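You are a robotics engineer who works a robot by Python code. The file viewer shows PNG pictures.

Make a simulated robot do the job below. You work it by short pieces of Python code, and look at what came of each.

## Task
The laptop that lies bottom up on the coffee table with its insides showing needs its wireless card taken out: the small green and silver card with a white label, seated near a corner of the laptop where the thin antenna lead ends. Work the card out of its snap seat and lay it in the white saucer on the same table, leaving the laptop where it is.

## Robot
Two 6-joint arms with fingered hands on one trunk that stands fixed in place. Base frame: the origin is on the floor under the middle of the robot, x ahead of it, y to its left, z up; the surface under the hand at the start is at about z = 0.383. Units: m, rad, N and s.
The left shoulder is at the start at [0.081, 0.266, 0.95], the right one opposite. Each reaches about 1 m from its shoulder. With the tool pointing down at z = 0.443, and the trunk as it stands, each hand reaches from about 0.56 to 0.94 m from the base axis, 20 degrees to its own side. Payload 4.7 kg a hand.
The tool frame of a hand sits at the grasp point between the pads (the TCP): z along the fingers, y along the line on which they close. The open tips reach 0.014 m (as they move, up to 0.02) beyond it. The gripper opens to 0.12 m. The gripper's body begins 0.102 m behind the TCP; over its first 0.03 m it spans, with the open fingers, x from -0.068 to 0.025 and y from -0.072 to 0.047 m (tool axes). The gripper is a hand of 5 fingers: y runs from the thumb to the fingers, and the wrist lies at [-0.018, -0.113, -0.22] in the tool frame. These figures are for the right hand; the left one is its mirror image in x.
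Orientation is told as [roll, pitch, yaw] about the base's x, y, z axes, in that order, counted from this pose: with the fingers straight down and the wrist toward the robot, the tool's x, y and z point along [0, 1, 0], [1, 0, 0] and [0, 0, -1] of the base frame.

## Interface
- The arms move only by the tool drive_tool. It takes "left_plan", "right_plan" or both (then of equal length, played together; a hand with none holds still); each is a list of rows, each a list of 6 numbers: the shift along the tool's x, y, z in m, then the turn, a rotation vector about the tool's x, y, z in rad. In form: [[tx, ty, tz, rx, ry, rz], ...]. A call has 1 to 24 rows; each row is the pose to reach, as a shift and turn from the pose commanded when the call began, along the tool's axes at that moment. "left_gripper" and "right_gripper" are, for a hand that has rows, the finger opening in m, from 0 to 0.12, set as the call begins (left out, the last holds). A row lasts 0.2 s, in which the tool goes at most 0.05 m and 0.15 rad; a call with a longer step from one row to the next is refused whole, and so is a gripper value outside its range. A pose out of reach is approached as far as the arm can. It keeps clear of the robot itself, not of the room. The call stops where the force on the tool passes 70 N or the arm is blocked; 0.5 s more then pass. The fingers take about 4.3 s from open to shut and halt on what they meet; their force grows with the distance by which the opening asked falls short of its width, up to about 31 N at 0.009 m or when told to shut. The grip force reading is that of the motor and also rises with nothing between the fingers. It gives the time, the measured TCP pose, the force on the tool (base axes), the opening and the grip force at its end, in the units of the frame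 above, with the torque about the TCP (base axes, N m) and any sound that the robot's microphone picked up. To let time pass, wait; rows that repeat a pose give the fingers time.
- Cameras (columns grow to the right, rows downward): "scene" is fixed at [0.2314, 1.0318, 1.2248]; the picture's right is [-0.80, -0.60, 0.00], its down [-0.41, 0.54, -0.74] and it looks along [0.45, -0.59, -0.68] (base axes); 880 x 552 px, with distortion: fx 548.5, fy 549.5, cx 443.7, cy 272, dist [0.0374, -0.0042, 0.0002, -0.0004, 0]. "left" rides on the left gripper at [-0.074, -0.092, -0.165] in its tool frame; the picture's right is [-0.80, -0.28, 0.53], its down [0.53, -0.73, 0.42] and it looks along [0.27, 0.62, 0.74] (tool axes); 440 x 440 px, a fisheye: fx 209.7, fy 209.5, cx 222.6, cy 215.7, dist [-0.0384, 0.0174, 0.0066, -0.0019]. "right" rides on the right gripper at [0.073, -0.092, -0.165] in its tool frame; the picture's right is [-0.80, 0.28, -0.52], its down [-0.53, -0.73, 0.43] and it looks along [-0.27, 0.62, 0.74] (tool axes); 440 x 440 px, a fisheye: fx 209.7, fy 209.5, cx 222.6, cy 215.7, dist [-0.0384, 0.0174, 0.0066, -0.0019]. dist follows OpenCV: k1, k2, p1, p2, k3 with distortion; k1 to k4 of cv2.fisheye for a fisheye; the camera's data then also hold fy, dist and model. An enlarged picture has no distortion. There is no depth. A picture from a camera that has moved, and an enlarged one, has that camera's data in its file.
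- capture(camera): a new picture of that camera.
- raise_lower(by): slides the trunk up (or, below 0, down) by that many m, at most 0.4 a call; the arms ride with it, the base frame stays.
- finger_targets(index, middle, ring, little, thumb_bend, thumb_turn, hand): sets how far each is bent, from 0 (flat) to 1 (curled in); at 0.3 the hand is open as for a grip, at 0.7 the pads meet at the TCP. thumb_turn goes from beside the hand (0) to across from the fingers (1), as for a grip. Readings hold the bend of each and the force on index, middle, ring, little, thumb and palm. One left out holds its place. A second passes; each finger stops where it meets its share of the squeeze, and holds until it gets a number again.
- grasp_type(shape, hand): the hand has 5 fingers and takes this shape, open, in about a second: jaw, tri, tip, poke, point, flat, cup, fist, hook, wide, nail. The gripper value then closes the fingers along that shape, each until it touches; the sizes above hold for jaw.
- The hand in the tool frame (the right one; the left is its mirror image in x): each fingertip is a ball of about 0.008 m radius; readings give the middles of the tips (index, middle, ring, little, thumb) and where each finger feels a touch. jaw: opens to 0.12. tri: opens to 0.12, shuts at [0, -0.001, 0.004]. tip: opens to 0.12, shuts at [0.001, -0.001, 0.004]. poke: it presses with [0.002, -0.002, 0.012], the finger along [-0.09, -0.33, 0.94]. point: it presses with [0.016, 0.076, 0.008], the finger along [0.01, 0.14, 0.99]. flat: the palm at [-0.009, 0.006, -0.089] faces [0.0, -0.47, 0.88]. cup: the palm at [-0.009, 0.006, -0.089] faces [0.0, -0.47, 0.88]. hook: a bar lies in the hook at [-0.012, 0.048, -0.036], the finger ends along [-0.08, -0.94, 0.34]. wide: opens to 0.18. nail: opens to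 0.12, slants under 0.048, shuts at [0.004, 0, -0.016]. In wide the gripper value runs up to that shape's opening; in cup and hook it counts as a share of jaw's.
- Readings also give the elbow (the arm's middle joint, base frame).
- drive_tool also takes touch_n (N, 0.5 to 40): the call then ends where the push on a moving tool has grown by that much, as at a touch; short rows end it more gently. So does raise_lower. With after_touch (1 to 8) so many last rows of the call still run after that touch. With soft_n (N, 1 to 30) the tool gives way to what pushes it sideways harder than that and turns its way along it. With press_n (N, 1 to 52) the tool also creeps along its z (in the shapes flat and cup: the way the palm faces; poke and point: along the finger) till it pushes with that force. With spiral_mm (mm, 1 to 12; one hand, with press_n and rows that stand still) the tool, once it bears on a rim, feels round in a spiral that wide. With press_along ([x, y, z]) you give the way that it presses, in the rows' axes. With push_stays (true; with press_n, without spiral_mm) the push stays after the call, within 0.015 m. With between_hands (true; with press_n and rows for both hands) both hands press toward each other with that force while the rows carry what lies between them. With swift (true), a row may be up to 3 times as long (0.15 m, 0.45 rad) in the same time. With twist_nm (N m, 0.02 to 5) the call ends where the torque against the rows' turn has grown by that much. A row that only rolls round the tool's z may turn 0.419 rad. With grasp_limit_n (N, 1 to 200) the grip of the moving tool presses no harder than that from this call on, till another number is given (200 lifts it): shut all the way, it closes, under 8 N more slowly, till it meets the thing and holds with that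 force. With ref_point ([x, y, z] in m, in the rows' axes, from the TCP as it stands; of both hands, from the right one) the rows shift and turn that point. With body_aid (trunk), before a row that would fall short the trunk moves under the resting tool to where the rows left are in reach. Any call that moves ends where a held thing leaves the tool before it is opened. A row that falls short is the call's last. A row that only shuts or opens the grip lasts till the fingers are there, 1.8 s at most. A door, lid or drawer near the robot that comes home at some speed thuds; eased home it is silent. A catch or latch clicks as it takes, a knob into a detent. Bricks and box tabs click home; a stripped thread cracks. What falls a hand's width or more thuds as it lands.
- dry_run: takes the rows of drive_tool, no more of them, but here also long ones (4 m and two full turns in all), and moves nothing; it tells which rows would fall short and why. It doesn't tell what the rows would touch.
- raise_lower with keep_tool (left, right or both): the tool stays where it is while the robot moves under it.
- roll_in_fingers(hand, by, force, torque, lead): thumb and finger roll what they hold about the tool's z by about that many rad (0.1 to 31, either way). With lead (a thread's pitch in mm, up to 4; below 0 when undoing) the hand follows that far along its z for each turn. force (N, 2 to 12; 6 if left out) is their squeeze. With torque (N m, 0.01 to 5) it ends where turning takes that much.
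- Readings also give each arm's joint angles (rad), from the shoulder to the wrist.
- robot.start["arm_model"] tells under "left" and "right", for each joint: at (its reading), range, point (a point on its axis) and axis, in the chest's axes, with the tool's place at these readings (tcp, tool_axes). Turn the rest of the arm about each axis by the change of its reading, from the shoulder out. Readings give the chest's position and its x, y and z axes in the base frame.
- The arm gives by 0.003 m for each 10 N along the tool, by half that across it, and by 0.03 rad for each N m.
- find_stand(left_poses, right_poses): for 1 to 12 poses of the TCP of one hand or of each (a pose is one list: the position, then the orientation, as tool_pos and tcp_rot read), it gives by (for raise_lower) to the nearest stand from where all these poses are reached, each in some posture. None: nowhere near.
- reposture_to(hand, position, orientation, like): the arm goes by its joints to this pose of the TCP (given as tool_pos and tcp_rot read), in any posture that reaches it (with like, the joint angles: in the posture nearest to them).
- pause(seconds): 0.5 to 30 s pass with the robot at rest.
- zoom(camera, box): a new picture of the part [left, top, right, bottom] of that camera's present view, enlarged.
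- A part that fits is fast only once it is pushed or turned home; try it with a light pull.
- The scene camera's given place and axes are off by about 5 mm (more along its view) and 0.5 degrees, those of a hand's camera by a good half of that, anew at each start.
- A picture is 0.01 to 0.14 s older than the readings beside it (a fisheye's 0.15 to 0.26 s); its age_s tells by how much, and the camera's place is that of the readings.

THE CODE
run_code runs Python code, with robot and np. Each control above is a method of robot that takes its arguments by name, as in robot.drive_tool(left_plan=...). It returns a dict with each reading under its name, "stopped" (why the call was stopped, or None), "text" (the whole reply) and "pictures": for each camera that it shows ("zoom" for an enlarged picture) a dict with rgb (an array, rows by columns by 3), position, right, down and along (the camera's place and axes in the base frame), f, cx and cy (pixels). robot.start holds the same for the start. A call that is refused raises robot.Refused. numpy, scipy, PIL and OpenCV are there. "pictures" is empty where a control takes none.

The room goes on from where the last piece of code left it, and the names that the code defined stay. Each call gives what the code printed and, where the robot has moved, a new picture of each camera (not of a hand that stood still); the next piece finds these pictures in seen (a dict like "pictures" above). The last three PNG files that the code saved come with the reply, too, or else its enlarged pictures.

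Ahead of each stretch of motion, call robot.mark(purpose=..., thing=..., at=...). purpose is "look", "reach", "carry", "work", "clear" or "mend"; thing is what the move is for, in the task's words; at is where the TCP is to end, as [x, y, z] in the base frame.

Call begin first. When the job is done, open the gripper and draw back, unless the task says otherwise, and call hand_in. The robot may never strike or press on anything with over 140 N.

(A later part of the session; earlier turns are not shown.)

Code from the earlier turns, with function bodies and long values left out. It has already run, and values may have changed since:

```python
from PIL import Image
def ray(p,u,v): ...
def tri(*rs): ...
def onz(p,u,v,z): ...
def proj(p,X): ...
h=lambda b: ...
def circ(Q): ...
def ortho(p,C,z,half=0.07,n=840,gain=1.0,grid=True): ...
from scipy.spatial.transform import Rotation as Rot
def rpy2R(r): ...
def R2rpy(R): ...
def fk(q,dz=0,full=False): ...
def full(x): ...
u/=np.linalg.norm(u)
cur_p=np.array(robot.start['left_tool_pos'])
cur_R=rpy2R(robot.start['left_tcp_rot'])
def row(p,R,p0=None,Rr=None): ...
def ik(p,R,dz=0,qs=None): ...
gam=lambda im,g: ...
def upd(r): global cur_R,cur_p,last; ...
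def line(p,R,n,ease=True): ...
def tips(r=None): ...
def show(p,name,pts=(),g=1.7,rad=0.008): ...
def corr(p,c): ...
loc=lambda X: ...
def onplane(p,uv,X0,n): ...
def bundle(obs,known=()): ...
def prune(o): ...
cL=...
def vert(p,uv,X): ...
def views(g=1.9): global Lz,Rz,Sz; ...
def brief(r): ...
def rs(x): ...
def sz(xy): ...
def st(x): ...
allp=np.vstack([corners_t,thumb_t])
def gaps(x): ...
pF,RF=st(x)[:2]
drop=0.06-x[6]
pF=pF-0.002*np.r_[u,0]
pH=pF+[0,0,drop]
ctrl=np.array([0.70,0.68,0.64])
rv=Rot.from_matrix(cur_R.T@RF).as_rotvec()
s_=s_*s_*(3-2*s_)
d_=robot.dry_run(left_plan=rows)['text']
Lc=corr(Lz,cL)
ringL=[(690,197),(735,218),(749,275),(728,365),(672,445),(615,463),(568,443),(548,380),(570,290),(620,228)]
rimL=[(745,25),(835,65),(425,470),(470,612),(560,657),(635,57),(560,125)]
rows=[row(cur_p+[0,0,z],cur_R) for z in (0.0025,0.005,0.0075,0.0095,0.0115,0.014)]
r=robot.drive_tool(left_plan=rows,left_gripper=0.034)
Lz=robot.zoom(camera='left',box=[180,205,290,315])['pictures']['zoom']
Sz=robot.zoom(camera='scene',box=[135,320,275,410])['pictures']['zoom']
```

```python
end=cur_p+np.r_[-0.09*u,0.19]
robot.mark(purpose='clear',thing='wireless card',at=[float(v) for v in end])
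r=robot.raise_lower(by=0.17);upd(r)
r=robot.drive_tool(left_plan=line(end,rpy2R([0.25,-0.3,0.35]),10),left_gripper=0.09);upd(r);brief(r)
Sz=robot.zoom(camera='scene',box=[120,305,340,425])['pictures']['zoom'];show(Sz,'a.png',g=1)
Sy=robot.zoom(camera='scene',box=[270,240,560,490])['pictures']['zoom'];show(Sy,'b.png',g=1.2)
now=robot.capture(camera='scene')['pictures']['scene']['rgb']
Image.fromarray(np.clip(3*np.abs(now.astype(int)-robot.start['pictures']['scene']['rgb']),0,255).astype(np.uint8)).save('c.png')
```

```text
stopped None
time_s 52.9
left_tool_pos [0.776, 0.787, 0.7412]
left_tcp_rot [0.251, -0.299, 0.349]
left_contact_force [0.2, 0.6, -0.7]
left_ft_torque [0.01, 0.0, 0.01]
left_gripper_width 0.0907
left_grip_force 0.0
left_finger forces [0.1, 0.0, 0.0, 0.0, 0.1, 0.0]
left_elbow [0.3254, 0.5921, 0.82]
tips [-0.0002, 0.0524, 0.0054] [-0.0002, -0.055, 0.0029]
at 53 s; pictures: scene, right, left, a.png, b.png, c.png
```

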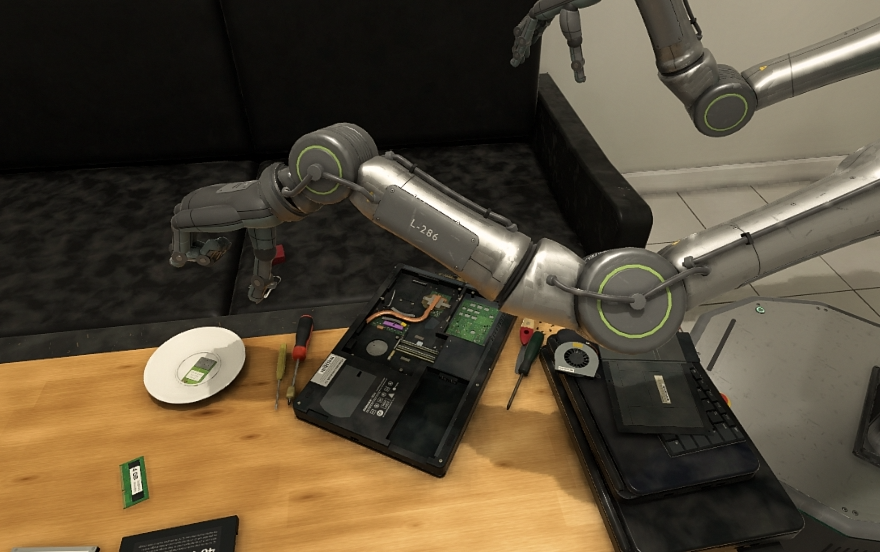

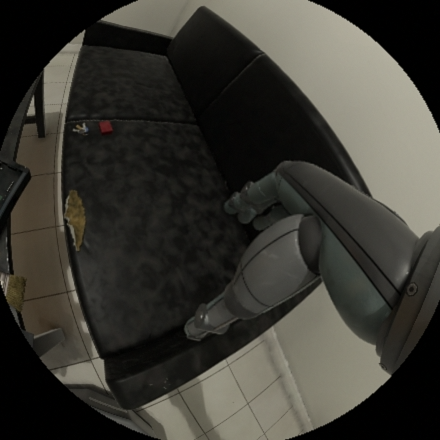

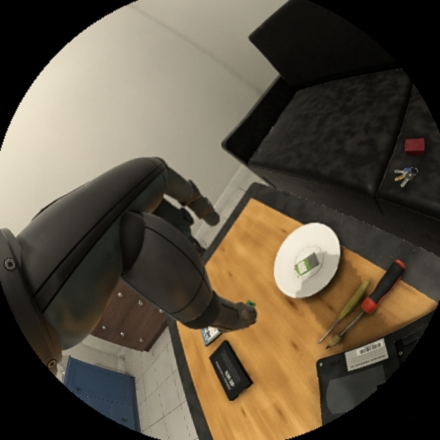

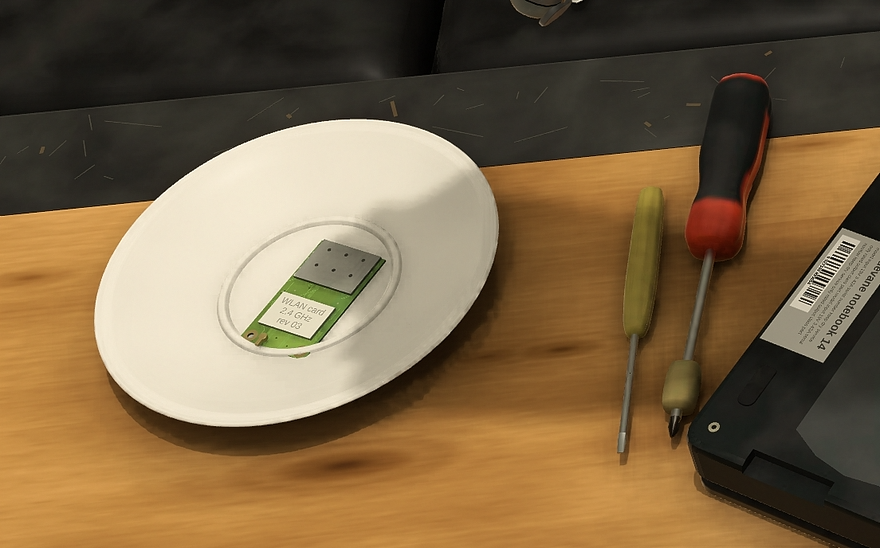

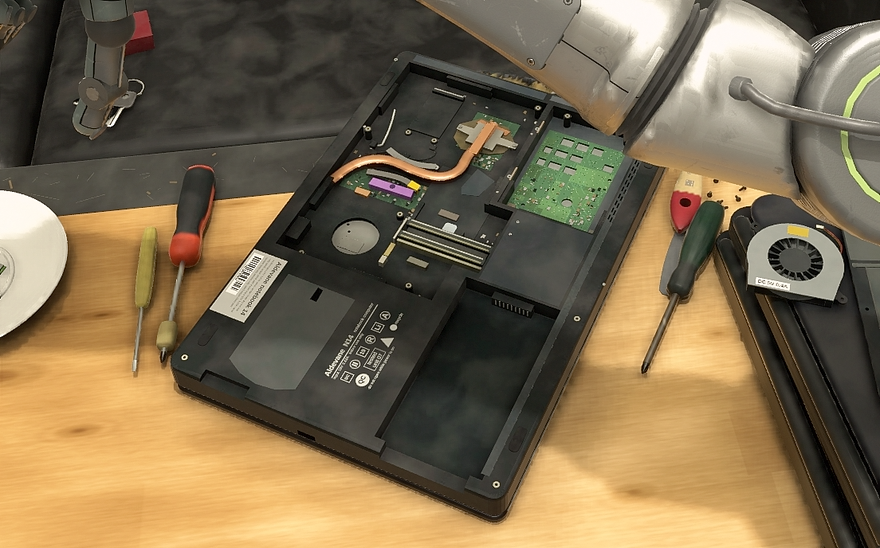

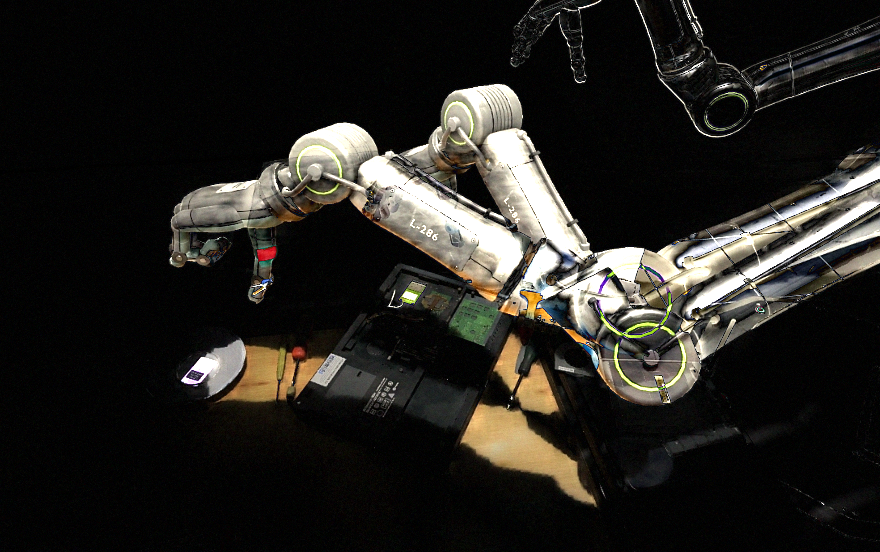

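Request:
hand_in()

```text
Handed in.
```

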